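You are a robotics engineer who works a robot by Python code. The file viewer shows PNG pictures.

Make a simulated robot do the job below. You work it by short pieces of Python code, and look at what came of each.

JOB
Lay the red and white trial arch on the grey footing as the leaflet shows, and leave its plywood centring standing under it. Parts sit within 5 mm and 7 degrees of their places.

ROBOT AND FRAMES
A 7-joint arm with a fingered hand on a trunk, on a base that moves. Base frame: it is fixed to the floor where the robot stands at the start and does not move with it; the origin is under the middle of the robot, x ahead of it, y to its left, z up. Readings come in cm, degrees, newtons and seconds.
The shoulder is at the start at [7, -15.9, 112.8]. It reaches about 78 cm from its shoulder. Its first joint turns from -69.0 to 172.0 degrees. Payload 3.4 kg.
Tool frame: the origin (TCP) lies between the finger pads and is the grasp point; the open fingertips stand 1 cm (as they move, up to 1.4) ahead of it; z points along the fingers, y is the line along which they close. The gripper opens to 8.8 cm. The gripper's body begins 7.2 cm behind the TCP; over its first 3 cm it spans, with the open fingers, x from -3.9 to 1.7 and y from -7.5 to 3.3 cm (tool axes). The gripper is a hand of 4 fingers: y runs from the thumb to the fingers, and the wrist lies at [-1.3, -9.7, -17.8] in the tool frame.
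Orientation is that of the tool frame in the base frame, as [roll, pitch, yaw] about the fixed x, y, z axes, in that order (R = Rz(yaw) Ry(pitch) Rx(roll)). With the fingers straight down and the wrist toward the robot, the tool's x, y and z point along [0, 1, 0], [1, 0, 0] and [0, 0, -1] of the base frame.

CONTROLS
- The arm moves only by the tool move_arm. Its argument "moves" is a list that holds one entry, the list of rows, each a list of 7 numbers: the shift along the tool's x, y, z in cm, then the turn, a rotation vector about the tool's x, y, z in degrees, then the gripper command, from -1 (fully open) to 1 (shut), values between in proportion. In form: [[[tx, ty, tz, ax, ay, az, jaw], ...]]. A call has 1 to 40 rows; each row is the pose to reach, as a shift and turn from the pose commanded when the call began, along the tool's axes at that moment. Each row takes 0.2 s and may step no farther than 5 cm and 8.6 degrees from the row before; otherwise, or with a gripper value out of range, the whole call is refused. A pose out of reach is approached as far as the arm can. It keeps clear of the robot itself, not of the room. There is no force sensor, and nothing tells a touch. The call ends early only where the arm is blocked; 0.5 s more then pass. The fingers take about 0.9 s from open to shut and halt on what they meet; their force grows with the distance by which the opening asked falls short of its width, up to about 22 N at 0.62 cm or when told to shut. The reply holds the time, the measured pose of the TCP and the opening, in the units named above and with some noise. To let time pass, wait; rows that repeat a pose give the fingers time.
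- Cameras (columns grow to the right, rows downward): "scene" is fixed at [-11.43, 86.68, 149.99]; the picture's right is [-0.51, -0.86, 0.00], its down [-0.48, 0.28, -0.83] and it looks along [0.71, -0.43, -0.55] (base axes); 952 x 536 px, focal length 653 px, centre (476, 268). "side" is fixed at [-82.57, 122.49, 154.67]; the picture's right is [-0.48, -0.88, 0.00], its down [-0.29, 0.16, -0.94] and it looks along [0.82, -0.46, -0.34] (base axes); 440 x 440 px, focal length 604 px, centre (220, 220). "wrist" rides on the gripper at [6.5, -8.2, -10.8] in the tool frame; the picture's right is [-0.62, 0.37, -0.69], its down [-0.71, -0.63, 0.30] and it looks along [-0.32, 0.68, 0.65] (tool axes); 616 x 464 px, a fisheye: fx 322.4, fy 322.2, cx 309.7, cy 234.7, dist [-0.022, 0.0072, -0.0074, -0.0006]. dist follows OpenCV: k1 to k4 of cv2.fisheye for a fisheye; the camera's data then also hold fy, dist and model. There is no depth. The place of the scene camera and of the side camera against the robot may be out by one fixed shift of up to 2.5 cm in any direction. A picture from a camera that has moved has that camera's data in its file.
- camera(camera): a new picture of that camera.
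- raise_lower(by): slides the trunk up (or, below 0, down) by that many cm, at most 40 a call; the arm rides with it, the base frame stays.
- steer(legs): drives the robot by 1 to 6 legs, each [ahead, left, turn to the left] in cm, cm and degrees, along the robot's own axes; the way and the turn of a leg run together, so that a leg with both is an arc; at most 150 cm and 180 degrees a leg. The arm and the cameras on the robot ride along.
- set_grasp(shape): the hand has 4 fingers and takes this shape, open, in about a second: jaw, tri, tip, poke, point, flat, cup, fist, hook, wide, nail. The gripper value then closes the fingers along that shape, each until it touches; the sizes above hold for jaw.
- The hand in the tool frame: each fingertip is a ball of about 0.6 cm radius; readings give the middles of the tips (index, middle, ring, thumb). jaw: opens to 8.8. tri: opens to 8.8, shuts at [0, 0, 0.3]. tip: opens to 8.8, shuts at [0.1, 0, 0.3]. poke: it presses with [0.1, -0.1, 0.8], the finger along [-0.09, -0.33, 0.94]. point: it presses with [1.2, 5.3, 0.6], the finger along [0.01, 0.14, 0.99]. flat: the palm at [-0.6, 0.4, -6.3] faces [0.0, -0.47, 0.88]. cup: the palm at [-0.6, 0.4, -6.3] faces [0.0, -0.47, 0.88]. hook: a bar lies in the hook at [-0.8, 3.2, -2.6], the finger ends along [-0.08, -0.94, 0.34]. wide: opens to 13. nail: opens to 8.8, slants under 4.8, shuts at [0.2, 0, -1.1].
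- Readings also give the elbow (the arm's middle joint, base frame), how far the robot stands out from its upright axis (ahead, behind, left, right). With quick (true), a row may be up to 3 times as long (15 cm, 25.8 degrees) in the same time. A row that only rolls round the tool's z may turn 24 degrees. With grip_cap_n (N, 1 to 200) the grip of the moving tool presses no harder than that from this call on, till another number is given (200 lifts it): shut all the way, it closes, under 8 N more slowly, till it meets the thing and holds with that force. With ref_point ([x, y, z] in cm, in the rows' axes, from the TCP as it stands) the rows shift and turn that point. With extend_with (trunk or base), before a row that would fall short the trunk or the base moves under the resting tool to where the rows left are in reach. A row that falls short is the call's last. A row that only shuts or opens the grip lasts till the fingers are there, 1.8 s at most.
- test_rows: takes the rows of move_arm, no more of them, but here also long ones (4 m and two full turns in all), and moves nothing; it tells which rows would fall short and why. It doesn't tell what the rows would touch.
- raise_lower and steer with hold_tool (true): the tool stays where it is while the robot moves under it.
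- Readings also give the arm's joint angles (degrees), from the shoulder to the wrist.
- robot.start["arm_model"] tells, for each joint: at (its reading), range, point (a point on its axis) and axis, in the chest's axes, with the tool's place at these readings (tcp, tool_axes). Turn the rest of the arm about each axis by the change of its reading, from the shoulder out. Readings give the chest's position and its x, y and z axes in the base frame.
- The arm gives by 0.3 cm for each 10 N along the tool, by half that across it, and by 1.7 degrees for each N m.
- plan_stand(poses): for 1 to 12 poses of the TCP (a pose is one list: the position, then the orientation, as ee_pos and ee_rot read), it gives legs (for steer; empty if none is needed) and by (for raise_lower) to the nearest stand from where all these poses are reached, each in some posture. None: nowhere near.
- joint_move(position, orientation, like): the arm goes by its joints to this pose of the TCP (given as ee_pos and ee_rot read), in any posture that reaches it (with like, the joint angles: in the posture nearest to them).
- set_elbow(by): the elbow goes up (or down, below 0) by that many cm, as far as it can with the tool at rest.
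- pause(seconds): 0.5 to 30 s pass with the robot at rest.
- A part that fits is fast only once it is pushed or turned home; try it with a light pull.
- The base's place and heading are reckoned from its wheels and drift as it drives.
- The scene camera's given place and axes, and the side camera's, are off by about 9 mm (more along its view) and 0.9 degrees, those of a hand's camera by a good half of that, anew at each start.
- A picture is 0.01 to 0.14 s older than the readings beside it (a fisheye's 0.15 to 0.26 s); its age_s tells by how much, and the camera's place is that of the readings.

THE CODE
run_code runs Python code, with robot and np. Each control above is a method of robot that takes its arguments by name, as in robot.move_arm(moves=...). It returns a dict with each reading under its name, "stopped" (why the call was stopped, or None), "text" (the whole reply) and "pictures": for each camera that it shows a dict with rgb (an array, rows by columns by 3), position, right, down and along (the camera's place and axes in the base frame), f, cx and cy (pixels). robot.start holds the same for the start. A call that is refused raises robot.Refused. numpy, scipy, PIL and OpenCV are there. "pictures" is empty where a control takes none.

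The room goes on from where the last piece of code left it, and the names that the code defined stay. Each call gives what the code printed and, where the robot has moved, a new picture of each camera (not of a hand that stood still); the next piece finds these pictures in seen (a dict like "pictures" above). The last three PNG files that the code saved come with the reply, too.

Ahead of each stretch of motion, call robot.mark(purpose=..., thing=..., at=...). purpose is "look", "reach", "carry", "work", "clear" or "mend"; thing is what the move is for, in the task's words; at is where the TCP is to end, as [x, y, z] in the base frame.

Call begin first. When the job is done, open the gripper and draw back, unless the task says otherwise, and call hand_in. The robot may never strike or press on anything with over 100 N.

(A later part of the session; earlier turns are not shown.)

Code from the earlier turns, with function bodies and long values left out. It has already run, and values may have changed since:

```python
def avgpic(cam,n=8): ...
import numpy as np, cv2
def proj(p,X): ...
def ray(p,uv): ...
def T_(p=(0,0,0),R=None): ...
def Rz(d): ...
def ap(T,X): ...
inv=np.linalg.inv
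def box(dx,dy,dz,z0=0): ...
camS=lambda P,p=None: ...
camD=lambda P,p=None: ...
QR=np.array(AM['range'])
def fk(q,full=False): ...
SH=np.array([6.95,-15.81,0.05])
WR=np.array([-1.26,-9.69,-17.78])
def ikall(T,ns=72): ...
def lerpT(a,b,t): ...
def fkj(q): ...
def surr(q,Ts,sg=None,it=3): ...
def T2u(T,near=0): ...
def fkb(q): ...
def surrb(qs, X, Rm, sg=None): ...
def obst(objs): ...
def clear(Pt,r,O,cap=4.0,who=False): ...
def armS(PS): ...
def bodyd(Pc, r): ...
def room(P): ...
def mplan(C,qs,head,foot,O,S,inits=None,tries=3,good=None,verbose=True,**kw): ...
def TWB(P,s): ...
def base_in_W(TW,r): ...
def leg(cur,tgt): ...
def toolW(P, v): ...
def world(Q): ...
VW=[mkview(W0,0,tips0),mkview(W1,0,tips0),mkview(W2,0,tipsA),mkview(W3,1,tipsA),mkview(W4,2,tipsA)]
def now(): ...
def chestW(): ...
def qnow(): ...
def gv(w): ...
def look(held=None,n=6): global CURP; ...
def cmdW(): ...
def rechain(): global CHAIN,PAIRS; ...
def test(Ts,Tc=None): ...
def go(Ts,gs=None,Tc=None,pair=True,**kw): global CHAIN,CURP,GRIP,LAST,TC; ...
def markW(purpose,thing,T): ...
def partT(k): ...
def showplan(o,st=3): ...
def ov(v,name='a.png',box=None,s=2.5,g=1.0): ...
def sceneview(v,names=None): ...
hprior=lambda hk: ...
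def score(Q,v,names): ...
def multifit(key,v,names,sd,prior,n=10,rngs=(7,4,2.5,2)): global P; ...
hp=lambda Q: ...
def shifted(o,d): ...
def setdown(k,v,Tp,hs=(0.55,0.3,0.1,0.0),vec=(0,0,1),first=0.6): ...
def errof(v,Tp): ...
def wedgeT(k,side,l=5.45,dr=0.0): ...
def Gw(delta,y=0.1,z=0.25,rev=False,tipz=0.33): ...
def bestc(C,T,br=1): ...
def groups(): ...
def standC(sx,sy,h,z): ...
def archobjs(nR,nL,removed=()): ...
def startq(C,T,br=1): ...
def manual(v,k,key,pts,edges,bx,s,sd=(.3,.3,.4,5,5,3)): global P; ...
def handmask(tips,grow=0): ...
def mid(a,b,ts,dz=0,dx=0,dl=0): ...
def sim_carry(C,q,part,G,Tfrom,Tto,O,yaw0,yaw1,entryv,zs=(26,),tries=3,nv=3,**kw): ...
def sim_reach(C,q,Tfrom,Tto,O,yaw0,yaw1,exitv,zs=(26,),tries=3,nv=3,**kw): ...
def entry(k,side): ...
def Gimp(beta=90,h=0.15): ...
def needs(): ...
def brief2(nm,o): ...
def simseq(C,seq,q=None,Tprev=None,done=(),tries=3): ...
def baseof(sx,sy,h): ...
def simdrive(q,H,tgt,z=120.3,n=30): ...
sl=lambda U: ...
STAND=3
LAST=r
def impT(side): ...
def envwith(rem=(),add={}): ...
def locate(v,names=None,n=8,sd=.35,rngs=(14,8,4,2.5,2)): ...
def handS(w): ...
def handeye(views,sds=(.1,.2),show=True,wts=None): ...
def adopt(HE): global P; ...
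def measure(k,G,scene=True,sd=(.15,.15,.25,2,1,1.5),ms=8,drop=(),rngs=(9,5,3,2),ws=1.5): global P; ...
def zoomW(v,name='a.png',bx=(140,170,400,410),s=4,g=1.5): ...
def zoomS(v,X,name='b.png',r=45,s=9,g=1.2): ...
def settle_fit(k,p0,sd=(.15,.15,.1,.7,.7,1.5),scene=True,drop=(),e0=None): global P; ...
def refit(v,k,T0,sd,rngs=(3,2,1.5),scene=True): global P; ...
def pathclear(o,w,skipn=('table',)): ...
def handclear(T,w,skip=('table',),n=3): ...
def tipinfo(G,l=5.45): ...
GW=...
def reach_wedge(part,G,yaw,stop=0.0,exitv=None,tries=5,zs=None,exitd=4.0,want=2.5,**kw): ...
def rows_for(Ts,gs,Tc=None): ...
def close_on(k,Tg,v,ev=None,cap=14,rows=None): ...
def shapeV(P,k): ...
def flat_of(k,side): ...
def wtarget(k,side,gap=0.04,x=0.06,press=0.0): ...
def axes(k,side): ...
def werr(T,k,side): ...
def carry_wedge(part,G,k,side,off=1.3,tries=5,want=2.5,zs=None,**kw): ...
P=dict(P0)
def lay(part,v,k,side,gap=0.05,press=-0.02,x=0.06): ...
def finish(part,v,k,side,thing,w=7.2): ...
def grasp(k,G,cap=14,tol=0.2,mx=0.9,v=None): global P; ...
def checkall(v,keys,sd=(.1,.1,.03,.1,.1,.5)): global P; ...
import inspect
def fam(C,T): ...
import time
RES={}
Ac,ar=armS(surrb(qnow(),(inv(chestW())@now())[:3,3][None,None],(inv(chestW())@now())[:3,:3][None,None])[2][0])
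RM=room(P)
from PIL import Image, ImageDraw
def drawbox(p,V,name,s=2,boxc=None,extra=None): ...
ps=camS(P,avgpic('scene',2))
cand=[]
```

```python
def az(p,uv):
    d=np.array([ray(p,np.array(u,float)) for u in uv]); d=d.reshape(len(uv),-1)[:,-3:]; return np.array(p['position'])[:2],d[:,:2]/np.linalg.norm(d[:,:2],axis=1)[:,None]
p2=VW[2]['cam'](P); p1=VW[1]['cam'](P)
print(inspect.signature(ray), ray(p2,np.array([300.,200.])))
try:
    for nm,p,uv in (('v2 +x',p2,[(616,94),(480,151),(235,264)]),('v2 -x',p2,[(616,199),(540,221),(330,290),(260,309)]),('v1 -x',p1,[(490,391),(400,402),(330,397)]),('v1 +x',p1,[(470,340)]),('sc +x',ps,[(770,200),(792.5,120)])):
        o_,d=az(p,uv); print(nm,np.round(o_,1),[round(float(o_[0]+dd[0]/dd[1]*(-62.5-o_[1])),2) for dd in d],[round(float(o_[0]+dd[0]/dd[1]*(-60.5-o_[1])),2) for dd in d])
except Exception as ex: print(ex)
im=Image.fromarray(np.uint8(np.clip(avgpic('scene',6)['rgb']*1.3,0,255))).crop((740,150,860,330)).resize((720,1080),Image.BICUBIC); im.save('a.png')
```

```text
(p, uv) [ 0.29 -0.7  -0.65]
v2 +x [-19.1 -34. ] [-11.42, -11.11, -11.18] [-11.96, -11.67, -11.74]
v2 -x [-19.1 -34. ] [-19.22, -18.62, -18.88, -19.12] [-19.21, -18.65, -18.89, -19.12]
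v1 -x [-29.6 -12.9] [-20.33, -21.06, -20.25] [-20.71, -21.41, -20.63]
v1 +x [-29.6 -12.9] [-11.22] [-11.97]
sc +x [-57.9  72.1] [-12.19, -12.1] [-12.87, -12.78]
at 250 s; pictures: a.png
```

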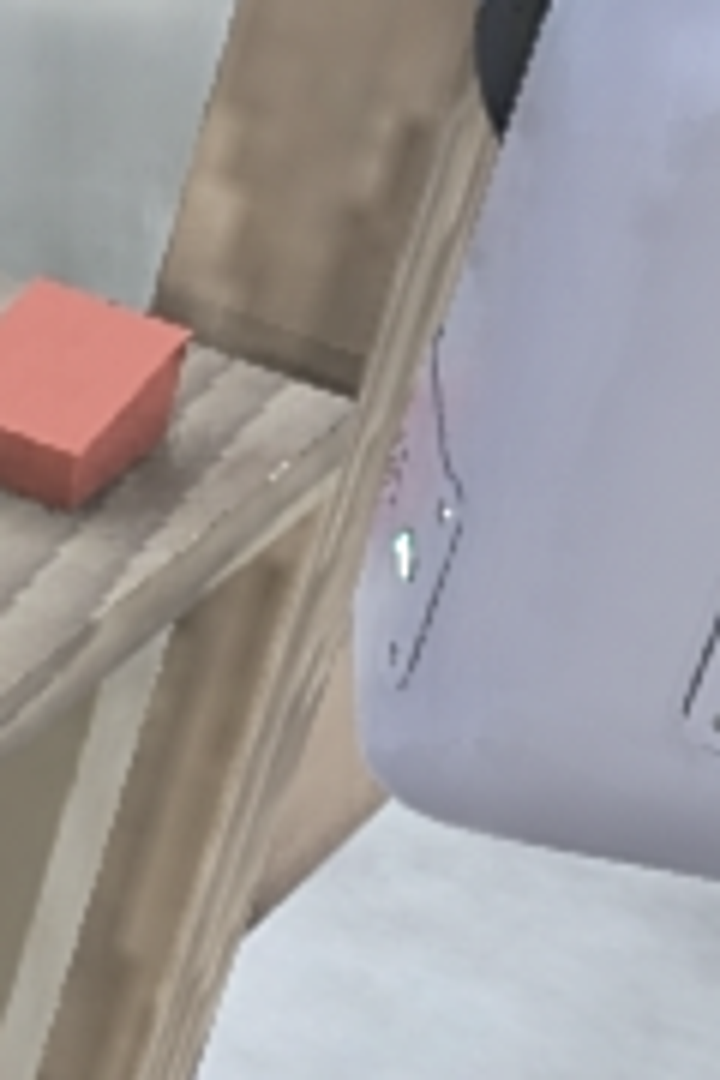

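```python
o_,d=az(ps,[(800,215),(813.3,175)]); print([round(float(o_[0]+dd[0]/dd[1]*(-60.5-o_[1])),2) for dd in d],[round(float(o_[0]+dd[0]/dd[1]*(-62.5-o_[1])),2) for dd in d])
_room0=room
def room(P):
    o=_room0(P); o['postNR']=box(8.5,8.5,200,-80)+[-15.7,-64.6,0]; return o
_armS0=armS
def armS(PS):
    A,r=_armS0(PS); return A,np.array([5.2,5.2,4.5,4.2,4.2])
# check the slimmer arm against a picture with the elbow in view
for dl in (78,84):
    G_=Gw(dl,0.6,0.3); print('delta',dl,tipinfo(G_))
    o,Tg,ev=reach_wedge('r3',G_,0,stop=0,exitv=(-0.02,0.1,1),exitd=5.0,tries=4,want=2.8,zs=(16,22)); RES[dl]=(o,Tg,list(mplan.all))
    if o is not None: showplan(o,2); print(np.round(o['da'],1))
```

```text
[-19.66, -19.74] [-19.08, -19.16]
delta 78 (array([ 1.08, -0.34, -1.74,  0.59]), array([1.88, 1.81, 1.95, 1.85]), array([1.02, 1.5 , 1.77, 1.19]))
r3        cost-L   81 L  61 col 0.9 arm 2.8 body 15.8 margin 13 maxdq 15 [ 126  123   47  108   58   50 -156] yaw 0
r3        cost-L   82 L  61 col 0.9 arm 2.8 body 15.8 margin 13 maxdq 14 [ 126  123   47  108   58   50 -157] yaw 0
r3        cost-L   87 L  58 col 0.3 arm 2.9 body 15.8 margin 12 maxdq 14 [ 127  123   47  108   58   50 -157] yaw 0
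r3        cost-L   90 L  57 col 0.4 arm 2.9 body 15.8 margin 11 maxdq 15 [ 126  123   47  108   58   50 -156] yaw 0
   skip {'col': 0.9, 'arm': 19.6, 'body': 0.0, 'err': 0.0, 'lim': 7.8, 'end': 9.2, 'jv': 13.6, 'bend': 21.0, 'lean': 0.0}
   skip {'col': 0.9, 'arm': 22.7, 'body': 0.0, 'err': 0.0, 'lim': 7.4, 'end': 9.4, 'jv': 11.8, 'bend': 21.1, 'lean': 0.0}
   skip {'col': 0.3, 'arm': 21.4, 'body': 0.0, 'err': 0.0, 'lim': 9.4, 'end': 9.6, 'jv': 12.0, 'bend': 24.1, 'lean': 0.0}
   skip {'col': 0.4, 'arm': 19.1, 'body': 0.0, 'err': 0.0, 'lim': 10.1, 'end': 9.3, 'jv': 13.3, 'bend': 27.2, 'lean': 0.0}
delta 84 (array([ 1.09, -0.35, -1.75,  0.6 ]), array([1.83, 1.91, 2.19, 1.85]), array([1.07, 1.41, 1.52, 1.19]))
r3        cost-L   80 L  55 col 0.5 arm 2.9 body 15.9 margin 13 maxdq 14 [ 134  126   43  111   48   58 -156] yaw 0
r3        cost-L   80 L  55 col 0.5 arm 2.9 body 15.9 margin 14 maxdq 15 [ 133  125   44  111   49   57 -156] yaw 0
r3        cost-L   79 L  57 col 0.6 arm 2.9 body 15.8 margin 13 maxdq 15 [ 134  126   43  111   48   58 -156] yaw 0
r3        cost-L   82 L  55 col 0.5 arm 2.8 body 15.8 margin 13 maxdq 15 [ 134  126   43  111   48   58 -156] yaw 0
   skip {'col': 0.5, 'arm': 20.6, 'body': 0.0, 'err': 0.0, 'lim': 7.1, 'end': 10.8, 'jv': 11.6, 'bend': 19.7, 'lean': 0.0}
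   skip {'col': 0.5, 'arm': 18.5, 'body': 0.0, 'err': 0.0, 'lim': 8.5, 'end': 9.4, 'jv': 13.1, 'bend': 20.9, 'lean': 0.0}
   skip {'col': 0.6, 'arm': 19.2, 'body': 0.0, 'err': 0.0, 'lim': 7.4, 'end': 10.7, 'jv': 12.7, 'bend': 19.2, 'lean': 0.0}
   skip {'col': 0.5, 'arm': 19.7, 'body': 0.0, 'err': 0.0, 'lim': 7.8, 'end': 10.6, 'jv': 12.1, 'bend': 22.2, 'lean': 0.0}
at 250 s; pictures: none, as the robot has not moved
```

```python
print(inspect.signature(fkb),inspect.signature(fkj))
C=chestW()
def armW(q,C=None):
    C=chestW() if C is None else C
    T=fk(np.array(q,float)); T=T[0] if isinstance(T,tuple) else T
    A,r=armS(surrb(np.array(q,float),T[:3,3][None,None],T[:3,:3][None,None])[2][0]); return ap(C,A[0]),r
for q in ([149.7,71.2,-8.5,116.7,135.6,63.9,20.6],[118.4,75.2,29.4,97.5,57.2,20.6,-100.7]):
    try:
        A,r=armW(q); dep=(A-np.array(ps['position']))@np.array(ps['along']); print(np.round(A,1),np.round(proj(ps,A)),np.round(653/dep,2))
    except Exception as ex: print(ex)
pd=avgpic('side',6); 
try:
    pdW=camD(P,pd)
except Exception as ex: print(ex); pdW=camD(P); pdW=dict(pdW,rgb=pd['rgb'])
drawbox(dict(pdW,rgb=pd['rgb']*1.2),(-15.7,-64.6),'a.png',s=6,boxc=(250,40,440,220),extra=armW(qnow()))
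```

```text
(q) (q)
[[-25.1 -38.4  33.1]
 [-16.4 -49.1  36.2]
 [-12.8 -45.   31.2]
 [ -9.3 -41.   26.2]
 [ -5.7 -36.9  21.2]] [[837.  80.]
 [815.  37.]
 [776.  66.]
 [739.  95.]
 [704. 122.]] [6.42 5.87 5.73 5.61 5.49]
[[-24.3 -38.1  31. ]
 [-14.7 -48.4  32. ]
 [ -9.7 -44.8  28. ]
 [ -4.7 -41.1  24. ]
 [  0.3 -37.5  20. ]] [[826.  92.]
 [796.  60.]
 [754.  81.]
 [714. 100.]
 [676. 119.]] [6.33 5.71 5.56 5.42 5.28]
at 250 s; pictures: a.png
```

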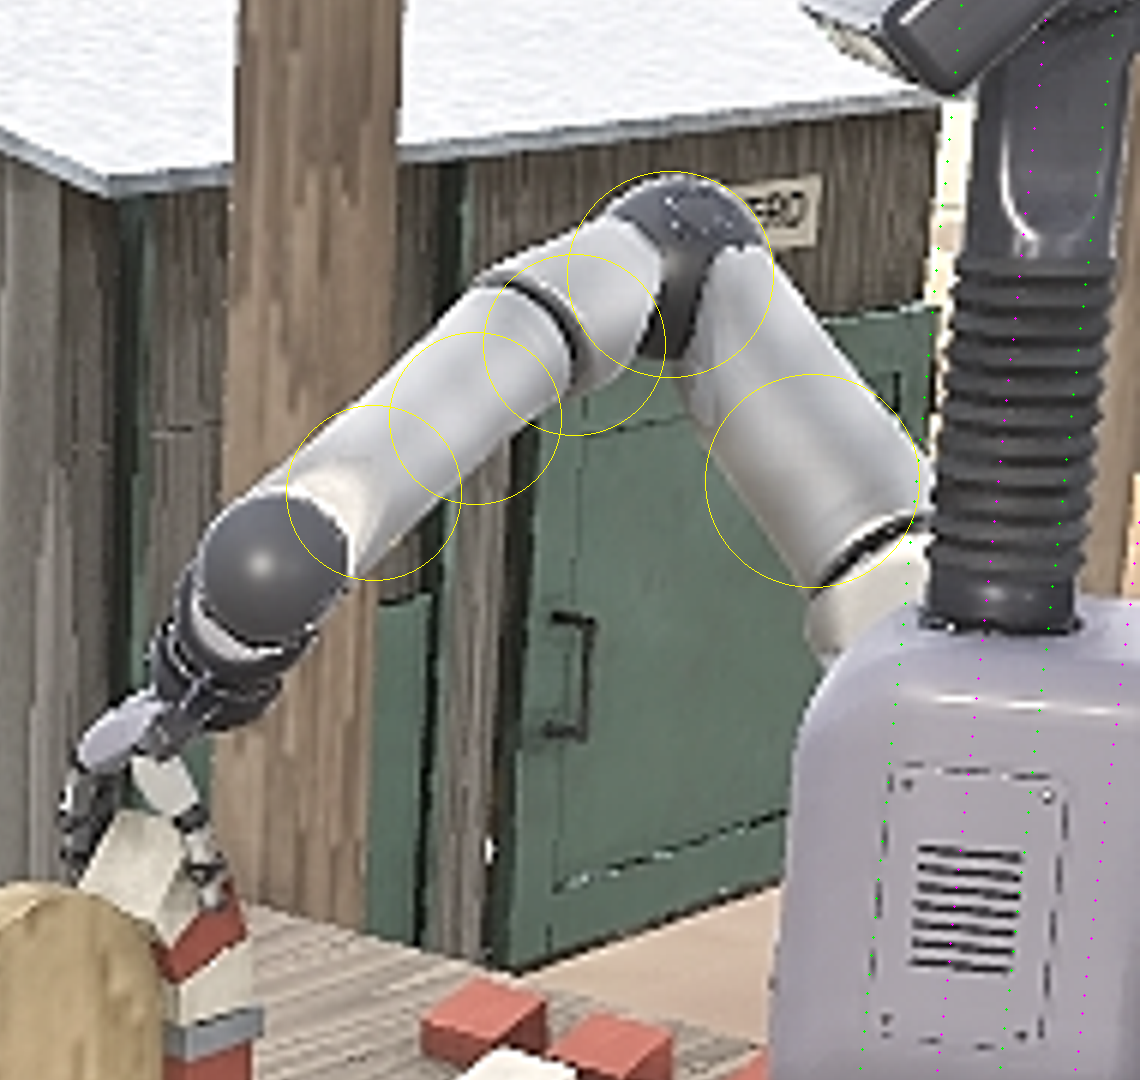

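```python
KEYT=T_(R=Rz(180))@wedgeT(5,'R',7.2)
def objs_now(rem,add):
    o={**world(P),**room(P)}
    for k in rem: o.pop(k,None)
    for nm,(part,T) in add.items(): o[nm]=ap(T,shapeV(P,part))
    return obst({k:v for k,v in o.items() if not k.startswith('sq')})
def simrest(C,seq,q,Tprev,rem=(),add=None,tries=2,show=False):
    outs=[]; rem=list(rem); add=dict(add or {})
    for part,k,side,G in seq:
        Tg=partT(part)@G; rev=G[0,1]<0; y=-180 if rev else 0
        o=sim_reach(C,q,Tprev,Tg,objs_now(rem,add),0,y,np.array([0,0,1.]),zs=(18 if Tprev[1,3]<-6 else 29,),tries=tries,good=35,verbose=False); brief2('to '+part,o); q=o['qend']; outs.append(o)
        rem.append(part); Tto=KEYT if part=='key' else wedgeT(k,side); ev=np.array([0,0,1.]) if part=='key' else entry(k,side)
        o=sim_carry(C,q,part,G,partT(part),Tto,objs_now(rem,add),y,0,ev,zs=(24 if side=='R' else 29,),tries=tries,good=35,verbose=False); brief2(part+'>'+side+str(k),o); q=o['qtail']; outs.append(o)
        Tprev=Tto@G; add[side+str(k)]=(part,Tto)
    return outs
GK=Gw(50,-1.6,-0.3,rev=True)
seq=[('r3',3,'R',Gw(80,0.6,0.3)),('r4',3,'L',GW[3,'L']),('w6',4,'L',GW[4,'L']),('w5',4,'R',Gw(52,0,0.55)),('key',5,'L',GK)]
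t0=time.time(); outs0=simrest(chestW(),seq,qnow(),cmdW()); print(time.time()-t0)
```

```text
to r3     cost-L   76 L  58 col 0.3 arm 3.1 body 16.0 margin 15 maxdq 16 [ 127  123   47  109   55   51 -155] yaw 0
r3>R3     cost-L   77 L  74 col 0.0 arm 2.5 body 11.0 margin 16 maxdq 13 [ 134    1   43   96   99   94 -102] yaw 0
to r4     cost-L   40 L 123 col 2.3 arm 5.3 body 10.0 margin 15 maxdq 9 [141  74 -11  71 143  90 -18] yaw -179
r4>L3     cost-L   29 L 129 col 0.1 arm 5.1 body 13.5 margin 17 maxdq 10 [137  24  49 113  77  51 -54] yaw 0
to w6     cost-L   94 L 132 col 0.1 arm 6.0 body 11.8 margin 3 maxdq 5 [159  60 -37 107 155  65 -17] yaw -179
w6>L4     cost-L   46 L 129 col 0.0 arm 6.0 body 12.2 margin 6 maxdq 5 [140  38  46 124  61  45 -42] yaw 0
to w5     cost-L   76 L  78 col 0.3 arm 2.6 body 15.8 margin 15 maxdq 12 [ 55 119  78 124  41   0 -99] yaw 0
w5>R4     cost-L   91 L  89 col 0.0 arm 2.5 body 11.0 margin 12 maxdq 12 [135   5  48  94  99  92 -99] yaw 0
to key    cost-L  358 L 138 col 0.0 arm 1.0 body 10.1 margin 1 maxdq 5 [160  63 -55  86 160  78 -43] yaw -180
key>L5    cost-L  215 L 143 col 0.0 arm 1.3 body 12.2 margin 1 maxdq 8 [141  56  45 133  48  41 -37] yaw 0
85.53750133514404
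at 250 s; pictures: none, as the robot has not moved
```

```python
import os; print(os.cpu_count()); print({k:v for k,v in LAST.items() if k not in('pictures','text')})
cur=base_in_W(TWB(P,STAND),LAST); print('base',cur)
def stC(sx,sy,h,dz):
    C=chestW(); sh=ap(C,SH[None])[0]; hh=np.degrees(np.arctan2(C[1,0],C[0,0]))
    return T_((sx,sy,sh[2]+dz))@T_(R=Rz(h-hh))@T_(-sh)@C
print(ap(chestW(),SH[None]))
def postd(X):
    d=np.maximum(np.abs(X[...,:2]-[-15.7,-64.6])-4.25,0); return np.linalg.norm(d,axis=-1)
def famc(C,T,full=False):
    Tc=inv(C)@T; Q,E=ikall(Tc,48)
    if not len(Q): return -99
    w=ap(Tc,WR); ok=(Q[:,5]>0)&(Q[:,4]>0)&(Q[:,0]>40)&(Q[:,6]<70)
    if not ok.any(): return -90
    Q=Q[ok]; E=E[ok]; F=E[:,None]+(w-E)[:,None]*np.array([0,.25,.5,.75,1])[None,:,None]; r=np.array([5.2,4.5,4.2,4.2,4.2])
    m=np.minimum(Q-QR[:,0],QR[:,1]-Q); m[:,3]=np.minimum(m[:,3]+4,(Q[:,3]-18)*.8); m[:,5]=np.minimum(m[:,5],Q[:,5]+3); m=m.min(1)
    FW=ap(C,F.reshape(-1,3)).reshape(F.shape); dp_=(postd(FW)-r).min(1); db=bodyd(F,r).min(1)
    s=np.minimum.reduce([m,dp_*4,db*3,(FW[:,0,2]-12)*2]); i=s.argmax()
    return (int(s[i]),np.int32(Q[i]),np.int32(FW[i,0]),round(dp_[i],1)) if full else s[i]
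def opts():
    g={}
    for a,b,k in (('r3','r4',3),('w5','w6',4)):
        for pR,pL in ((a,b),(b,a)):
            g[k,pR]=([[partT(pR)@Gw(d,0.3,0.4),wedgeT(k,'R')@Gw(d,0.3,0.4)] for d in ((60,70,80) if k==3 else (48,54))],[[partT(pL)@Gw(d,-0.8,-0.2,rev=True),wedgeT(k,'L')@Gw(d,-0.8,-0.2,rev=True)] for d in ((52,62,72) if k==3 else (50,58,66))])
    g['key']=[[partT('key')@Gw(d,-1.6,-0.3,rev=True),KEYT@Gw(d,-1.6,-0.3,rev=True)] for d in (46,54)]
    return g
OP=opts()
def sc_st(C):
    f=lambda L:max(min(famc(C,T) for T in Ts) for Ts in L)
    r={}
    for k,a,b in ((3,'r3','r4'),(4,'w5','w6')):
        r[k]=max((min(f(OP[k,p][0]),f(OP[k,p][1])),p,int(f(OP[k,p][0])),int(f(OP[k,p][1]))) for p in (a,b))
    return r[3],r[4],f(OP['key'])
t0=time.time(); print(sc_st(chestW()),time.time()-t0)
```

```text
2
{'stopped': None, 'clock': 249.7, 'ee_pos': [65.63, 21.55, 102.08], 'ee_rot': [-178.9, 11.6, 104.9], 'gripper_width': 7.12, 'shape': 'jaw', 'fingertips': [[0.48, 4.11, 0.34], [-0.91, 4.13, 0.32], [-2.31, 4.17, -0.02], [0.07, -4.26, 0.2]], 'joint angles': [139.8, 33.3, 46.6, 120.8, 84.8, 77.0, -82.6], 'elbow': [59.47, -5.18, 131.62], "joints allow a turn about the tool's z of": [310.0, -70.0], 'trunk travel left (down, up)': [-76.4, 7.6], 'robot x, y, heading': [22.36, 1.92, 39.2], 'stands out': [51.8, 24.6, 25.7, 37.0], 'chest position': [22.26, 2.2, 114.12], 'chest axes': [[0.7744, 0.6327, -0.0005], [-0.6327, 0.7744, 0.001], [0.001, -0.0004, 1.0]]}
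base [-46.76 -16.75  24.95]
[[-33.81 -27.85  30.13]]
((np.float64(17.688706410948726), 'r4', 21, 17), (np.float64(15.14865842923918), 'w5', 19, 15), np.float64(6.650891032111872)) 0.09176993370056152
at 250 s; pictures: none, as the robot has not moved
```

```python
t0=time.time(); R_=[]
for sx in (-34,-38,-42,-46,-50):
    for sy in (-16,-20,-24,-28,-32,-36):
        for h in (-15,0,12,25,38):
            for dz in (-6,0,7):
                a,b,c=sc_st(stC(sx,sy,h,dz)); R_.append((min(a[0],b[0],c),sx,sy,h,dz,a[1:],b[1:],int(c)))
R_.sort(key=lambda r:-r[0]); print(time.time()-t0)
for r in R_[:30]: print(round(r[0],1),r[1:], 'post',round(float(postd(np.array([r[1],r[2],0.]))-33.3),1))
```

```text
33.27794432640076
7.8 (-34, -24, -15, -6, ('r4', 9, 11), ('w5', 8, 23), 7) post 5.7
7.7 (-34, -24, 0, -6, ('r3', 13, 23), ('w5', 8, 20), 7) post 5.7
7.7 (-34, -24, 12, -6, ('r3', 15, 23), ('w5', 8, 15), 7) post 5.7
7.3 (-34, -28, 0, 7, ('r3', 9, 26), ('w6', 11, 23), 7) post 2.0
7.3 (-34, -28, 12, 7, ('r3', 14, 26), ('w5', 17, 21), 7) post 2.0
7.2 (-38, -24, 12, -6, ('r3', 11, 20), ('w5', 10, 16), 7) post 7.3
7.2 (-34, -28, 25, 7, ('r3', 17, 26), ('w5', 17, 19), 7) post 2.0
7.1 (-38, -24, -15, -6, ('r3', 9, 18), ('w5', 8, 25), 7) post 7.3
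7.1 (-38, -24, 0, -6, ('r3', 14, 19), ('w5', 10, 25), 7) post 7.3
7.1 (-42, -24, -15, -6, ('r3', 8, 13), ('w5', 8, 25), 7) post 9.2
7.0 (-42, -24, 25, -6, ('r3', 9, 13), ('w5', 11, 12), 7) post 9.2
7.0 (-42, -24, 12, -6, ('r3', 9, 13), ('w5', 11, 25), 7) post 9.2
6.9 (-42, -24, 0, -6, ('r3', 9, 13), ('w5', 11, 26), 6) post 9.2
6.7 (-34, -28, 25, 0, ('r4', 20, 17), ('w5', 19, 15), 6) post 2.0
6.6 (-42, -24, 25, 0, ('r3', 11, 15), ('w5', 6, 22), 7) post 9.2
6.6 (-34, -28, 0, 0, ('r4', 16, 16), ('w5', 11, 19), 6) post 2.0
6.6 (-42, -24, 12, 0, ('r3', 11, 15), ('w5', 6, 30), 7) post 9.2
6.3 (-38, -24, 0, 0, ('r3', 16, 22), ('w5', 6, 26), 7) post 7.3
6.3 (-38, -24, 25, 0, ('r3', 19, 23), ('w5', 6, 22), 7) post 7.3
6.3 (-38, -24, 12, 0, ('r3', 14, 22), ('w5', 6, 27), 7) post 7.3
6.2 (-34, -28, 12, 0, ('r4', 17, 16), ('w5', 17, 19), 6) post 2.0
6.1 (-42, -24, -15, 0, ('r3', 6, 15), ('w5', 6, 29), 7) post 9.2
6.1 (-38, -24, -15, 0, ('r3', 7, 22), ('w5', 6, 26), 7) post 7.3
5.6 (-38, -24, 25, -6, ('r3', 14, 19), ('w5', 10, 19), 5) post 7.3
5.5 (-42, -28, 25, 7, ('r3', 20, 13), ('w5', 18, 29), 5) post 5.9
5.5 (-42, -28, 0, 7, ('r3', 10, 13), ('w6', 12, 25), 5) post 5.9
5.5 (-42, -28, 12, 7, ('r3', 17, 13), ('w6', 17, 24), 5) post 5.9
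5.5 (-34, -28, -15, 0, ('r4', 6, 17), ('w5', 5, 19), 6) post 2.0
5.4 (-34, -28, 12, -6, ('r4', 15, 14), ('w5', 17, 14), 5) post 2.0
5.4 (-34, -28, -15, -6, ('r4', 8, 14), ('w5', 7, 21), 5) post 2.0
at 250 s; pictures: none, as the robot has not moved
```

```python
ADD={'R3':('r3',wedgeT(3,'R')),'L3':('r4',wedgeT(3,'L')),'R4':('w5',wedgeT(4,'R')),'L4':('w6',wedgeT(4,'L'))}
Oall=objs_now(['r3','r4','w5','w6','key','table'],ADD); Otab=objs_now(['r3','r4','w5','w6','key'],{})
def hc(T,w,O,n=4):
    Sx=handS(w); d,ww=clear(ap(T,Sx[:,:3]),Sx[:,3],O,who=True); return [(int(j),round(float(d[j]),1),O[ww[j]][0]) for j in np.argsort(d)[:n]]
print(np.round(handS(5.5),1))
for d in (46,52,58,64,70):
    G_=Gw(d,-2.0,-0.5,rev=True); Tg=partT('key')@G_; Tq=KEYT@G_
    print(d,np.round(T2u(Tg),1),np.round(T2u(Tq),1),tipinfo(G_,7.2)); print('   pick',hc(Tg,7.4,objs_now(['r3','r4','w5','w6','key','table'],{})),'place',hc(Tq,5.5,Oall,6))
    for st in ((-33.8,-27.85,25,0),(-34,-28,25,7),(-38,-25,15,5),(-42,-28,20,7)):
        C=stC(*st); print('     ',st,famc(C,Tg,True),famc(C,Tq,True))
```

```text
[[  0.5   3.4   0.6   0.7]
 [  0.6   3.6  -1.9   1.1]
 [  0.8   3.4  -4.3   1.2]
 [  0.8   1.8  -6.9   1.3]
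 [ -0.9   3.4   0.6   0.7]
 [ -1.    3.6  -1.9   1.1]
 [ -1.    3.4  -4.3   1.2]
 [ -1.    1.8  -6.9   1.3]
 [ -2.3   3.4   0.6   0.7]
 [ -2.6   3.6  -1.9   1.1]
 [ -2.8   3.4  -4.3   1.2]
 [ -2.8   1.8  -6.9   1.3]
 [  0.   -3.4   0.6   0.7]
 [  0.   -3.6  -1.4   1. ]
 [  0.   -4.1  -3.8   1.2]
 [  0.   -4.4  -6.3   1.7]
 [  0.1  -1.5  -8.6   1.8]
 [ -2.3  -1.5  -8.6   1.8]
 [ -1.3  -5.5 -12.    3.5]
 [ -1.3  -9.7 -17.8   5. ]
 [  7.1  -9.7 -12.8   2.6]
 [  4.   -8.5 -13.    1.5]]
46 [-13.6 -51.1  -0.2 125.8 179.9  -0. ] [ 0.   0.3 25.  44.   0.  -0. ] (array([-2.38, -1.35, -0.52, -2.02]), array([1.25, 2.12, 3.13, 1.54]), array([2.9 , 1.73, 0.49, 2.5 ]))
   pick [(18, 1.2, 'postNR'), (16, 2.3, 'postNR'), (19, 2.5, 'postNR'), (3, 3.3, 'postNR')] place [(9, -0.2, 'R4'), (5, 0.2, 'R4'), (8, 0.3, 'R4'), (0, 0.5, 'L4'), (12, 0.7, 'L4'), (13, 0.9, 'R4')]
      (-33.8, -27.85, 25, 0) (0, array([164,  67, -57,  82, 159,  82, -45], dtype=int32), array([-19, -50,  37], dtype=int32), np.float64(0.2)) (16, array([144,  52,  44, 131,  55,  42, -41], dtype=int32), array([-13, -41,  44], dtype=int32), np.float64(13.6))
      (-34, -28, 25, 7) (1, array([140,  77, -34,  72, 157,  79, -45], dtype=int32), array([-18, -51,  38], dtype=int32), np.float64(0.3)) (15, array([151,  24,  17, 132,  11,  30,  18], dtype=int32), array([-16, -31,  58], dtype=int32), np.float64(23.6))
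      (-38, -25, 15, 5) (1, array([104,  68,   2,  55, 157,  91, -47], dtype=int32), array([-21, -47,  34], dtype=int32), np.float64(0.3)) (20, array([145,  35,  29, 127,  27,  23, -11], dtype=int32), array([-19, -35,  53], dtype=int32), np.float64(19.6))
      (-42, -28, 20, 7) (0, array([ 88,  66,  15,  46, 164,  93, -46], dtype=int32), array([-22, -47,  34], dtype=int32), np.float64(0.0)) (32, array([126,  44,  45, 115,  41,  29, -38], dtype=int32), array([-18, -38,  48], dtype=int32), np.float64(16.2))
52 [-13.6 -51.1  -0.2 119.8 179.9  -0. ] [ 0.   0.2 25.  38.   0.  -0. ] (array([-2.41, -1.28, -0.34, -2.02]), array([1.3 , 2.04, 2.94, 1.55]), array([2.86, 1.79, 0.63, 2.5 ]))
   pick [(18, 2.0, 'postNR'), (19, 2.7, 'postNR'), (16, 3.1, 'postNR'), (3, 3.8, 'postNR')] place [(9, -0.3, 'R4'), (5, 0.0, 'R4'), (8, 0.5, 'R4'), (0, 0.5, 'L4'), (10, 0.5, 'R4'), (12, 0.7, 'L4')]
      (-33.8, -27.85, 25, 0) (4, array([163,  63, -56,  87, 157,  77, -40], dtype=int32), array([-18, -49,  39], dtype=int32), np.float64(1.2)) (14, array([153,  46,  30, 133,  40,  32, -19], dtype=int32), array([-15, -40,  47], dtype=int32), np.float64(14.6))
      (-34, -28, 25, 7) (4, array([144,  74, -39,  78, 155,  74, -39], dtype=int32), array([-17, -50,  40], dtype=int32), np.float64(1.2)) (14, array([149,  28,  16, 133,   1,  34,  26], dtype=int32), array([-14, -33,  57], dtype=int32), np.float64(22.1))
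      (-38, -25, 15, 5) (5, array([114,  66,  -6,  63, 156,  85, -42], dtype=int32), array([-20, -47,  36], dtype=int32), np.float64(1.4)) (19, array([146,  32,  23, 128,   1,  23,  16], dtype=int32), array([-19, -34,  53], dtype=int32), np.float64(20.4))
      (-42, -28, 20, 7) (3, array([ 97,  68,  11,  54, 156,  87, -37], dtype=int32), array([-22, -48,  35], dtype=int32), np.float64(0.8)) (31, array([116,  51,  54, 116,  34,  30, -36], dtype=int32), array([-18, -41,  44], dtype=int32), np.float64(14.1))
58 [-13.6 -51.   -0.2 113.8 179.9  -0. ] [ 0.   0.2 25.  32.   0.  -0. ] (array([-2.44, -1.22, -0.17, -2.02]), array([1.34, 1.95, 2.73, 1.55]), array([2.82, 1.86, 0.79, 2.5 ]))
   pick [(18, 3.0, 'postNR'), (19, 3.2, 'postNR'), (16, 3.9, 'postNR'), (0, 4.0, 'postFR')] place [(9, -0.3, 'R4'), (5, -0.1, 'R4'), (10, 0.0, 'R4'), (0, 0.5, 'L4'), (13, 0.6, 'R4'), (8, 0.7, 'R4')]
      (-33.8, -27.85, 25, 0) (7, array([162,  60, -55,  91, 155,  72, -34], dtype=int32), array([-18, -48,  40], dtype=int32), np.float64(2.4)) (13, array([156,  42,  23, 134,  18,  29,   4], dtype=int32), array([-16, -39,  48], dtype=int32), np.float64(15.4))
      (-34, -28, 25, 7) (9, array([146,  71, -41,  83, 152,  69, -32], dtype=int32), array([-17, -50,  41], dtype=int32), np.float64(2.3)) (13, array([137,  47,  27, 134,   4,  38,   6], dtype=int32), array([-11, -39,  50], dtype=int32), np.float64(15.6))
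      (-38, -25, 15, 5) (9, array([120,  64, -12,  69, 154,  79, -36], dtype=int32), array([-20, -46,  38], dtype=int32), np.float64(2.6)) (19, array([138,  44,  31, 128,   2,  26,   7], dtype=int32), array([-17, -38,  49], dtype=int32), np.float64(16.4))
      (-42, -28, 20, 7) (7, array([106,  67,   3,  61, 154,  82, -31], dtype=int32), array([-22, -48,  37], dtype=int32), np.float64(2.0)) (31, array([102,  57,  68, 116,  28,  30, -38], dtype=int32), array([-18, -42,  39], dtype=int32), np.float64(12.3))
64 [-13.6 -51.   -0.2 107.8 179.9  -0. ] [ 0.   0.2 25.  26.   0.  -0. ] (array([-2.46, -1.17, -0.03, -2.01]), array([1.39, 1.86, 2.51, 1.55]), array([2.78, 1.94, 0.96, 2.5 ]))
   pick [(0, 4.0, 'postFR'), (1, 4.0, 'postFR'), (2, 4.0, 'postFR'), (3, 4.0, 'postFR')] place [(10, -0.4, 'R4'), (9, -0.3, 'R4'), (5, -0.2, 'R4'), (13, 0.5, 'R4'), (0, 0.6, 'L4'), (12, 0.7, 'L4')]
      (-33.8, -27.85, 25, 0) (7, array([162,  58, -54,  95, 152,  68, -27], dtype=int32), array([-18, -48,  41], dtype=int32), np.float64(3.7)) (12, array([154,  44,  21, 135,   4,  31,  17], dtype=int32), array([-15, -40,  47], dtype=int32), np.float64(14.8))
      (-34, -28, 25, 7) (14, array([147,  69, -41,  87, 148,  64, -25], dtype=int32), array([-17, -49,  42], dtype=int32), np.float64(3.5)) (13, array([120,  61,  44, 134,   2,  39,  -4], dtype=int32), array([-11, -43,  43], dtype=int32), np.float64(11.9))
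      (-38, -25, 15, 5) (14, array([127,  66, -12,  74, 144,  76, -26], dtype=int32), array([-21, -47,  39], dtype=int32), np.float64(3.5)) (19, array([122,  56,  46, 128,   5,  27,  -6], dtype=int32), array([-17, -42,  42], dtype=int32), np.float64(12.7))
      (-42, -28, 20, 7) (12, array([112,  65,  -1,  66, 151,  77, -25], dtype=int32), array([-22, -47,  38], dtype=int32), np.float64(3.3)) (31, array([ 81,  60,  89, 116,  25,  30, -42], dtype=int32), array([-19, -44,  34], dtype=int32), np.float64(11.1))
70 [-13.6 -51.   -0.2 101.8 179.9  -0. ] [ 0.   0.2 24.9 20.   0.  -0. ] (array([-2.48, -1.12,  0.09, -2.01]), array([1.45, 1.77, 2.28, 1.55]), array([2.73, 2.02, 1.16, 2.49]))
   pick [(0, 4.0, 'postFR'), (1, 4.0, 'postFR'), (2, 4.0, 'postFR'), (3, 4.0, 'postFR')] place [(10, -0.5, 'R4'), (9, -0.3, 'R4'), (5, -0.2, 'R4'), (6, 0.3, 'R4'), (11, 0.4, 'R4'), (13, 0.4, 'R4')]
      (-33.8, -27.85, 25, 0) (8, array([161,  56, -52,  99, 148,  65, -20], dtype=int32), array([-18, -47,  42], dtype=int32), np.float64(5.1)) (11, array([142,  58,  32, 136,   4,  35,   7], dtype=int32), array([-13, -43,  41], dtype=int32), np.float64(11.4))
      (-34, -28, 25, 7) (19, array([148,  67, -40,  91, 143,  61, -16], dtype=int32), array([-16, -49,  43], dtype=int32), np.float64(4.8)) (14, array([ 79,  69,  85, 133,   2,  38, -19], dtype=int32), array([-12, -45,  34], dtype=int32), np.float64(9.3))
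      (-38, -25, 15, 5) (19, array([130,  64, -15,  79, 140,  73, -18], dtype=int32), array([-21, -47,  40], dtype=int32), np.float64(4.9)) (19, array([105,  62,  62, 128,   1,  27,  -9], dtype=int32), array([-17, -44,  37], dtype=int32), np.float64(11.0))
      (-42, -28, 20, 7) (17, array([116,  68,   1,  71, 139,  76, -14], dtype=int32), array([-23, -48,  39], dtype=int32), np.float64(4.3)) (31, array([ 57,  58, 114, 116,  24,  29, -50], dtype=int32), array([-20, -44,  29], dtype=int32), np.float64(10.9))
at 250 s; pictures: none, as the robot has not moved
```

```python
OP['key']=[[partT('key')@Gw(d,-2.0,-0.5,rev=True),KEYT@Gw(d,-2.0,-0.5,rev=True)] for d in (62,)]
t0=time.time(); R_=[]
for sx in (-34,-37,-40,-43,-46):
    for sy in (-22,-24,-26,-28,-30):
        pc_=float(postd(np.array([sx,sy,0.]))-33.3)
        if pc_<3.5: continue
        for h in (5,15,25,35):
            for dz in (-5,0,4,7):
                a,b,c=sc_st(stC(sx,sy,h,dz)); R_.append((min(a[0],b[0],c+5),sx,sy,h,dz,a[1:],b[1:],int(c),round(pc_,1)))
R_.sort(key=lambda r:-r[0]); print(time.time()-t0)
for r in R_[:30]: print(round(r[0],1),r[1:])
```

```text
24.495148181915283
16.6 (-40, -26, 15, -5, ('r3', 17, 18), ('w5', 16, 20), 11, 6.5)
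16.5 (-40, -26, 5, -5, ('r3', 16, 18), ('w5', 16, 27), 12, 6.5)
16.4 (-40, -28, 25, 7, ('r3', 19, 23), ('w5', 18, 28), 11, 4.8)
16.3 (-40, -28, 15, 4, ('r3', 18, 24), ('w5', 21, 25), 11, 4.8)
15.8 (-40, -28, 15, 7, ('r3', 17, 23), ('w5', 19, 27), 10, 4.8)
15.7 (-40, -28, 35, 7, ('r3', 20, 23), ('w5', 19, 23), 10, 4.8)
15.5 (-40, -28, 25, 4, ('r3', 18, 24), ('w5', 22, 25), 10, 4.8)
15.5 (-40, -28, 15, 0, ('r3', 18, 22), ('w5', 21, 24), 10, 4.8)
15.4 (-43, -28, 25, 0, ('r3', 20, 17), ('w5', 22, 28), 10, 6.4)
15.3 (-43, -28, 15, 0, ('r3', 18, 17), ('w5', 21, 28), 10, 6.4)
15.2 (-40, -28, 15, -5, ('r3', 17, 20), ('w5', 20, 22), 10, 4.8)
15.0 (-43, -28, 15, -5, ('r3', 17, 15), ('w5', 20, 26), 10, 6.4)
15.0 (-37, -26, 15, 0, ('r3', 19, 25), ('w5', 14, 23), 11, 5.0)
14.9 (-43, -28, 25, -5, ('r3', 19, 15), ('w6', 17, 17), 9, 6.4)
14.9 (-43, -30, 25, 4, ('r3', 18, 18), ('w5', 23, 26), 9, 4.8)
14.9 (-37, -26, 15, -5, ('r3', 19, 23), ('w5', 16, 14), 11, 5.0)
14.7 (-37, -26, 5, 0, ('r3', 14, 25), ('w5', 15, 24), 11, 5.0)
14.7 (-40, -28, 25, 0, ('r3', 18, 22), ('w5', 24, 21), 9, 4.8)
14.7 (-40, -26, 25, 0, ('r3', 21, 22), ('w5', 14, 23), 11, 6.5)
14.7 (-40, -26, 5, 0, ('r3', 16, 21), ('w5', 14, 28), 11, 6.5)
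14.6 (-40, -26, 15, 0, ('r3', 18, 20), ('w5', 14, 28), 11, 6.5)
14.6 (-43, -30, 15, 0, ('r3', 17, 19), ('w6', 19, 22), 9, 4.8)
14.6 (-40, -26, 25, -5, ('r3', 18, 18), ('w5', 16, 16), 9, 6.5)
14.4 (-34, -26, 15, -5, ('r3', 18, 24), ('w5', 14, 18), 9, 3.8)
14.4 (-34, -26, 5, -5, ('r3', 15, 24), ('w5', 14, 18), 11, 3.8)
14.3 (-40, -28, 25, -5, ('r3', 17, 19), ('w5', 23, 17), 9, 4.8)
14.3 (-43, -26, 5, -5, ('r3', 14, 14), ('w5', 16, 25), 10, 8.1)
14.2 (-37, -26, 5, -5, ('r3', 14, 22), ('w5', 16, 25), 11, 5.0)
14.1 (-43, -30, 15, -5, ('r3', 16, 15), ('w5', 20, 24), 9, 4.8)
14.1 (-43, -30, 35, 4, ('r3', 17, 18), ('w5', 25, 25), 9, 4.8)
at 250 s; pictures: none, as the robot has not moved
```

```python
print([k for k in P if not (k[0] in 'eh' and k[1:].isdigit())])
def qat(C1,T1,q=None,n=20):
    # posture after the base has gone from the present stand to C1 while the tool goes to T1
    C0=chestW(); q=qnow() if q is None else q; Ts=[inv(lerpT(C0,C1,t))@lerpT(cmdW(),T1,t) for t in np.linspace(0,1,n)]
    return surr(q,Ts)[0][-1]
GK=Gw(61,-2.0,-0.55,rev=True)
seq=[('r3',3,'R',Gw(76,0.6,0.3)),('r4',3,'L',GW[3,'L']),('w6',4,'L',GW[4,'L']),('w5',4,'R',Gw(52,0,0.55)),('key',5,'L',GK)]
C1=stC(-40,-27,20,2); H1=T_((0,0,1))@cmdW(); q1=qat(C1,H1); print(q1)
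outs1=simrest(C1,seq,q1,H1)
```

```text
['ft', 'bat', 'kerb', 'pier', 'imp', 'wed', 'keyd', 'ha', 'cenD', 'cen', 'p1', 'p2', 'p3', 'q1', 'g1', 'g2', 'cS', 'cD', 'cW0', 'w1', 'w2', 'w3', 'w4', 'w5', 'w6', 'r1', 'r2', 'r3', 'r4', 'key', 'p4', 'q2', 'mount', 'wb0', 'wb1', 'wb2', 'h_cen', 'h_cen2', 'sq', 'h_cen3', 'h_cen4', 'h_cen5', 'cen@', 'h_p3', 'p3@', 'p4@', 'q1@', 'q2@', 'p2@', 'wb3', 'p1@', 'g1@', 'g2@', 'cenR', 'w3@', 'w2@', 'r1@', 'r2@', 'w4@', 'w1@']
[133.95  30.44  46.36 110.29  81.97  71.27 -90.86]
to r3     cost-L   32 L  56 col 0.2 arm 4.8 body 17.5 margin 13 maxdq 7 [ 136   99   23   89   73   33 -155] yaw 0
r3>R3     cost-L   28 L  64 col 0.0 arm 4.8 body 13.8 margin 14 maxdq 7 [ 125    5   47   88   87   93 -106] yaw 0
to r4     cost-L   67 L 127 col 2.3 arm 6.0 body 13.7 margin 11 maxdq 7 [ 89  59  31  38 150 101 -28] yaw -179
r4>L3     cost-L   25 L 130 col 0.0 arm 6.0 body 16.6 margin 12 maxdq 7 [127  24  53 103  74  49 -64] yaw 0
to w6     cost-L   29 L 127 col 0.0 arm 6.0 body 15.0 margin 18 maxdq 12 [132  74   3  89 140  80  -6] yaw -179
w6>L4     cost-L   25 L 126 col 0.0 arm 5.9 body 15.0 margin 19 maxdq 13 [130  36  49 113  60  39 -51] yaw 0
to w5     cost-L   46 L  62 col 0.0 arm 5.7 body 18.6 margin 11 maxdq 7 [ 118  117   40  110   86   28 -160] yaw 0
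w5>R4     cost-L   33 L  69 col 0.0 arm 5.7 body 14.5 margin 11 maxdq 7 [ 123    7   55   85   85   95 -105] yaw 0
to key    cost-L  138 L 131 col 0.0 arm 2.0 body 13.1 margin 14 maxdq 7 [142  70 -21  75 143  83 -23] yaw -180
key>L5    cost-L  105 L 138 col 0.0 arm 2.1 body 12.2 margin 15 maxdq 8 [125  57  50 123  28  27 -25] yaw 0
at 250 s; pictures: none, as the robot has not moved
```

```python
GK=Gw(64,-2.0,-0.55,rev=True); seq[4]=('key',5,'L',GK)
for st in ((-39.5,-26.5,25,0),(-39,-26,16,0)):
    C1=stC(*st); q1=qat(C1,H1); print(st,q1); OUT=simrest(C1,seq,q1,H1); RES[st]=OUT; print(np.round(OUT[-2]['da'][-8:],1),np.round(OUT[-1]['da'][:8],1))
```

```text
(-39.5, -26.5, 25, 0) [138.2   36.13  44.14 111.28  83.31  74.11 -93.03]
to r3     cost-L   54 L  61 col 0.2 arm 5.4 body 18.1 margin 10 maxdq 7 [ 126  108   42   92   71   41 -159] yaw 0
r3>R3     cost-L   33 L  66 col 0.0 arm 5.4 body 14.8 margin 11 maxdq 5 [ 127   11   47   90   86   96 -107] yaw 0
to r4     cost-L   66 L 127 col 2.6 arm 6.0 body 14.1 margin 10 maxdq 8 [101  66  20  43 151 100 -27] yaw -179
r4>L3     cost-L   28 L 130 col 0.1 arm 6.0 body 15.9 margin 11 maxdq 8 [135  26  45 104  80  45 -65] yaw 0
to w6     cost-L   50 L 127 col 0.0 arm 6.0 body 13.0 margin 7 maxdq 5 [153  69 -22  91 148  77 -11] yaw -179
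w6>L4     cost-L   34 L 126 col 0.0 arm 6.0 body 13.0 margin 10 maxdq 5 [132  44  50 115  64  43 -57] yaw 0
to w5     cost-L   51 L  65 col 0.0 arm 5.8 body 19.7 margin 11 maxdq 7 [ 112  124   50  112   87   32 -160] yaw 0
w5>R4     cost-L   38 L  71 col 0.0 arm 5.8 body 15.1 margin 11 maxdq 5 [ 126   13   54   87   86   97 -106] yaw 0
to key    cost-L   70 L 125 col 0.0 arm 3.3 body 13.9 margin 10 maxdq 3 [153  64 -40  79 150  79 -25] yaw -180
key>L5    cost-L   47 L 142 col 0.0 arm 3.4 body 10.9 margin 11 maxdq 9 [136  61  39 124  25  25 -20] yaw 0
[6.  6.  6.  6.  5.1 3.6 3.3 3.4] [3.4 3.5 5.2 6.  6.  6.  6.  6. ]
(-39, -26, 16, 0) [136.56  29.62  49.42 113.05  84.4   72.38 -92.26]
to r3     cost-L   37 L  56 col 0.3 arm 5.3 body 16.2 margin 11 maxdq 6 [ 134   98   28   92   75   36 -158] yaw 0
r3>R3     cost-L   30 L  64 col 0.0 arm 5.3 body 12.4 margin 11 maxdq 6 [ 129    3   49   92   89   93 -106] yaw 0
to r4     cost-L   58 L 127 col 2.4 arm 6.0 body 12.1 margin 11 maxdq 6 [ 98  59  24  44 149 100 -27] yaw -179
r4>L3     cost-L   26 L 129 col 0.2 arm 6.0 body 14.8 margin 12 maxdq 6 [133  21  52 106  79  46 -64] yaw 0
to w6     cost-L   28 L 127 col 0.0 arm 6.0 body 13.4 margin 13 maxdq 11 [138  75   2  92 137  83  -4] yaw -179
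w6>L4     cost-L   25 L 127 col 0.0 arm 6.0 body 15.3 margin 18 maxdq 12 [132  36  53 116  64  40 -54] yaw 0
to w5     cost-L   52 L  62 col 0.0 arm 6.0 body 17.7 margin 9 maxdq 8 [ 123  119   41  112   86   36 -162] yaw 0
w5>R4     cost-L   34 L  69 col 0.0 arm 6.0 body 12.8 margin 9 maxdq 6 [ 128    5   56   89   89   94 -105] yaw 0
to key    cost-L   62 L 125 col 0.1 arm 3.0 body 11.3 margin 15 maxdq 5 [144  64 -24  79 144  81 -22] yaw -180
key>L5    cost-L   51 L 140 col 0.0 arm 3.1 body 12.5 margin 15 maxdq 9 [125  57  53 126  27  26 -23] yaw 0
[6.  6.  6.  6.  4.9 3.4 3.  3.1] [3.1 3.1 4.6 6.  6.  6.  6.  6. ]
at 250 s; pictures: none, as the robot has not moved
```

```python
G3R=Gw(78,0.6,0.35); Tg=partT('r3')@G3R
C1=stC(-39.5,-27,18,0); cur=base_in_W(TWB(P,STAND),LAST)
Mv=C1@inv(chestW()); Tb=Mv@T_((cur[0],cur[1],0),Rz(cur[2])); tgt=np.array([Tb[0,3],Tb[1,3],18.0]); lg=leg(cur,tgt); print(cur,tgt,lg)
Tc=cmdW(); ex=[T_(np.array(d))@Tc for d in ((-0.02,-0.05,0.6),(-0.04,-0.2,2.0),(-0.05,-0.4,3.8),(0,-0.6,5.4),(0.2,-0.8,6.3),(0.3,-0.9,6.6))]
print([handclear(T,7.2,n=1) for T in ex]); print(test(ex))
print([handclear(lerpT(np.eye(4),Mv,t)@ex[-1],7.2,n=1) for t in (0.25,.5,.75,1)], T2u(Mv@ex[-1]))
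```

```text
[-46.76 -16.75  24.95] [-51.   -14.41  18.  ] [-3.093095859493078, 3.733515968114596, -6.946485288685508]
[[(13, 0.62, 'w1')], [(12, 0.67, 'w1')], [(12, 0.69, 'w1')], [(12, 1.26, 'w1')], [(12, 1.83, 'w1')], [(12, 2.05, 'w1')]]
every row is in reach
[[(0, 1.87, 'w1')], [(0, 2.16, 'w1')], [(0, 2.87, 'w1')], [(0, 3.62, 'w1')]] [ -3.31 -12.73  24.58 101.48  -6.66  -0.97]
at 250 s; pictures: scene, wrist, side
```

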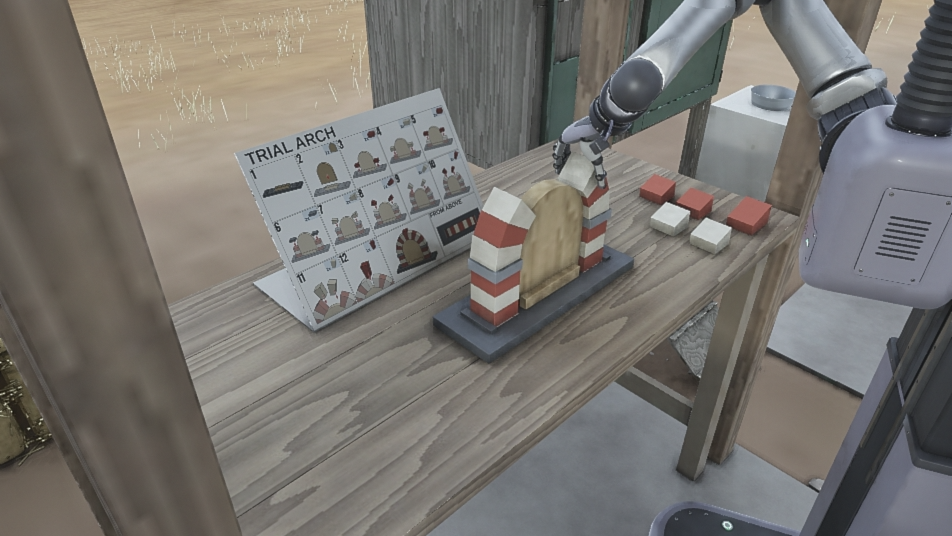

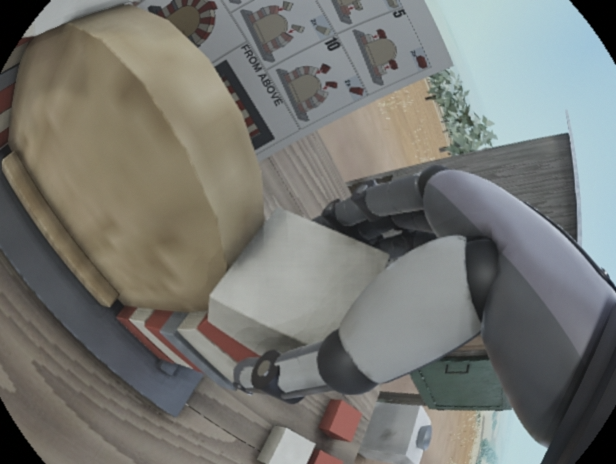

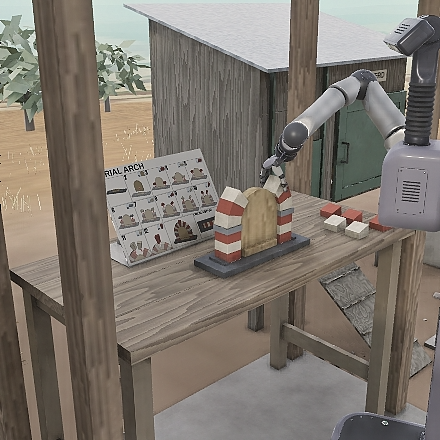

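```python
ex=[T_(np.array(d))@Tc for d in ((-0.02,-0.05,0.6),(-0.04,-0.2,2.1),(-0.05,-0.4,4.2),(0.4,-0.9,6.2),(1.3,-1.5,7.5),(1.8,-1.8,7.9))]
print([handclear(T,7.2,n=1) for T in ex],[handclear(lerpT(np.eye(4),Mv,t)@ex[-1],7.2,n=1) for t in (0.25,.5,.75,1)]); assert test(ex).startswith('every')
markW('clear','white wedge',ex[-1]); go(ex,gv(7.4))
v=look(n=8); print(locate(v)[:4],P[v['ek']]); e0=P[v['ek']].copy(); Tbefore=toolW(P,v)
markW('reach','red wedge',Tg); r=robot.steer(legs=[lg]); print(r['text']); LAST=r
P['wb4']=P['wb3'].copy(); STAND=4; robot.camera(camera='wrist'); CURP=avgpic('wrist',8); rechain()
v=look(n=8); P[v['ek']]=e0.copy(); ov(v,'a.png',s=2,g=1.2); print(T2u(now()),base_in_W(TWB(P,STAND),LAST))
```

```text
[[(13, 0.62, 'w1')], [(12, 0.67, 'w1')], [(12, 0.76, 'w1')], [(12, 1.67, 'w1')], [(12, 2.77, 'w1')], [(12, 3.21, 'w1')]] [[(12, 3.56, 'w1')], [(0, 4.0, 'w1')], [(0, 4.0, 'postFR')], [(0, 4.0, 'postFR')]]
t 251.4 rows 6 W [  1.81 -10.29  25.89 101.6    0.48  -1.07] w 7.29 q [147.9, 38.1, 49.1, 114.9, 92.3, 82.3, -96.8] dq [0 0 0 0 0 0 0] err [-0.12 -0.06  0.02] [ 0.07 -0.13 -0.16] stopped None
[496, 496, 496, 496] [-0.08  0.06  0.02 -0.   -0.19 -0.09]
clock: 252.7
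ee_pos: [64.99, 15.87, 109.97]
ee_rot: [-179.0, 11.6, 98.1]
gripper_width: 7.29
shape: jaw
fingertips: [[0.48, 4.24, 0.36], [-0.85, 4.19, 0.27], [-2.31, 4.34, -0.02], [0.03, -4.35, 0.27]]
joint angles: [147.9, 38.0, 49.2, 114.8, 92.3, 82.3, -96.8]
elbow: [52.21, -11.72, 132.77]
trunk travel left (down, up): [-76.4, 7.6]
robot x, y, heading: [17.78, 3.21, 32.3]
stands out: [52.6, 25.3, 25.5, 38.8]
chest position: [17.51, 3.45, 114.07]
chest axes: [[0.8449, 0.5349, 0.0003], [-0.5349, 0.8449, 0.0004], [0.0, -0.0004, 1.0]]
[ -2.03 -13.72  25.91 101.64  -6.44  -1.01] [-50.88 -14.37  18.05]
at 253 s; pictures: scene, wrist, side, a.png
```

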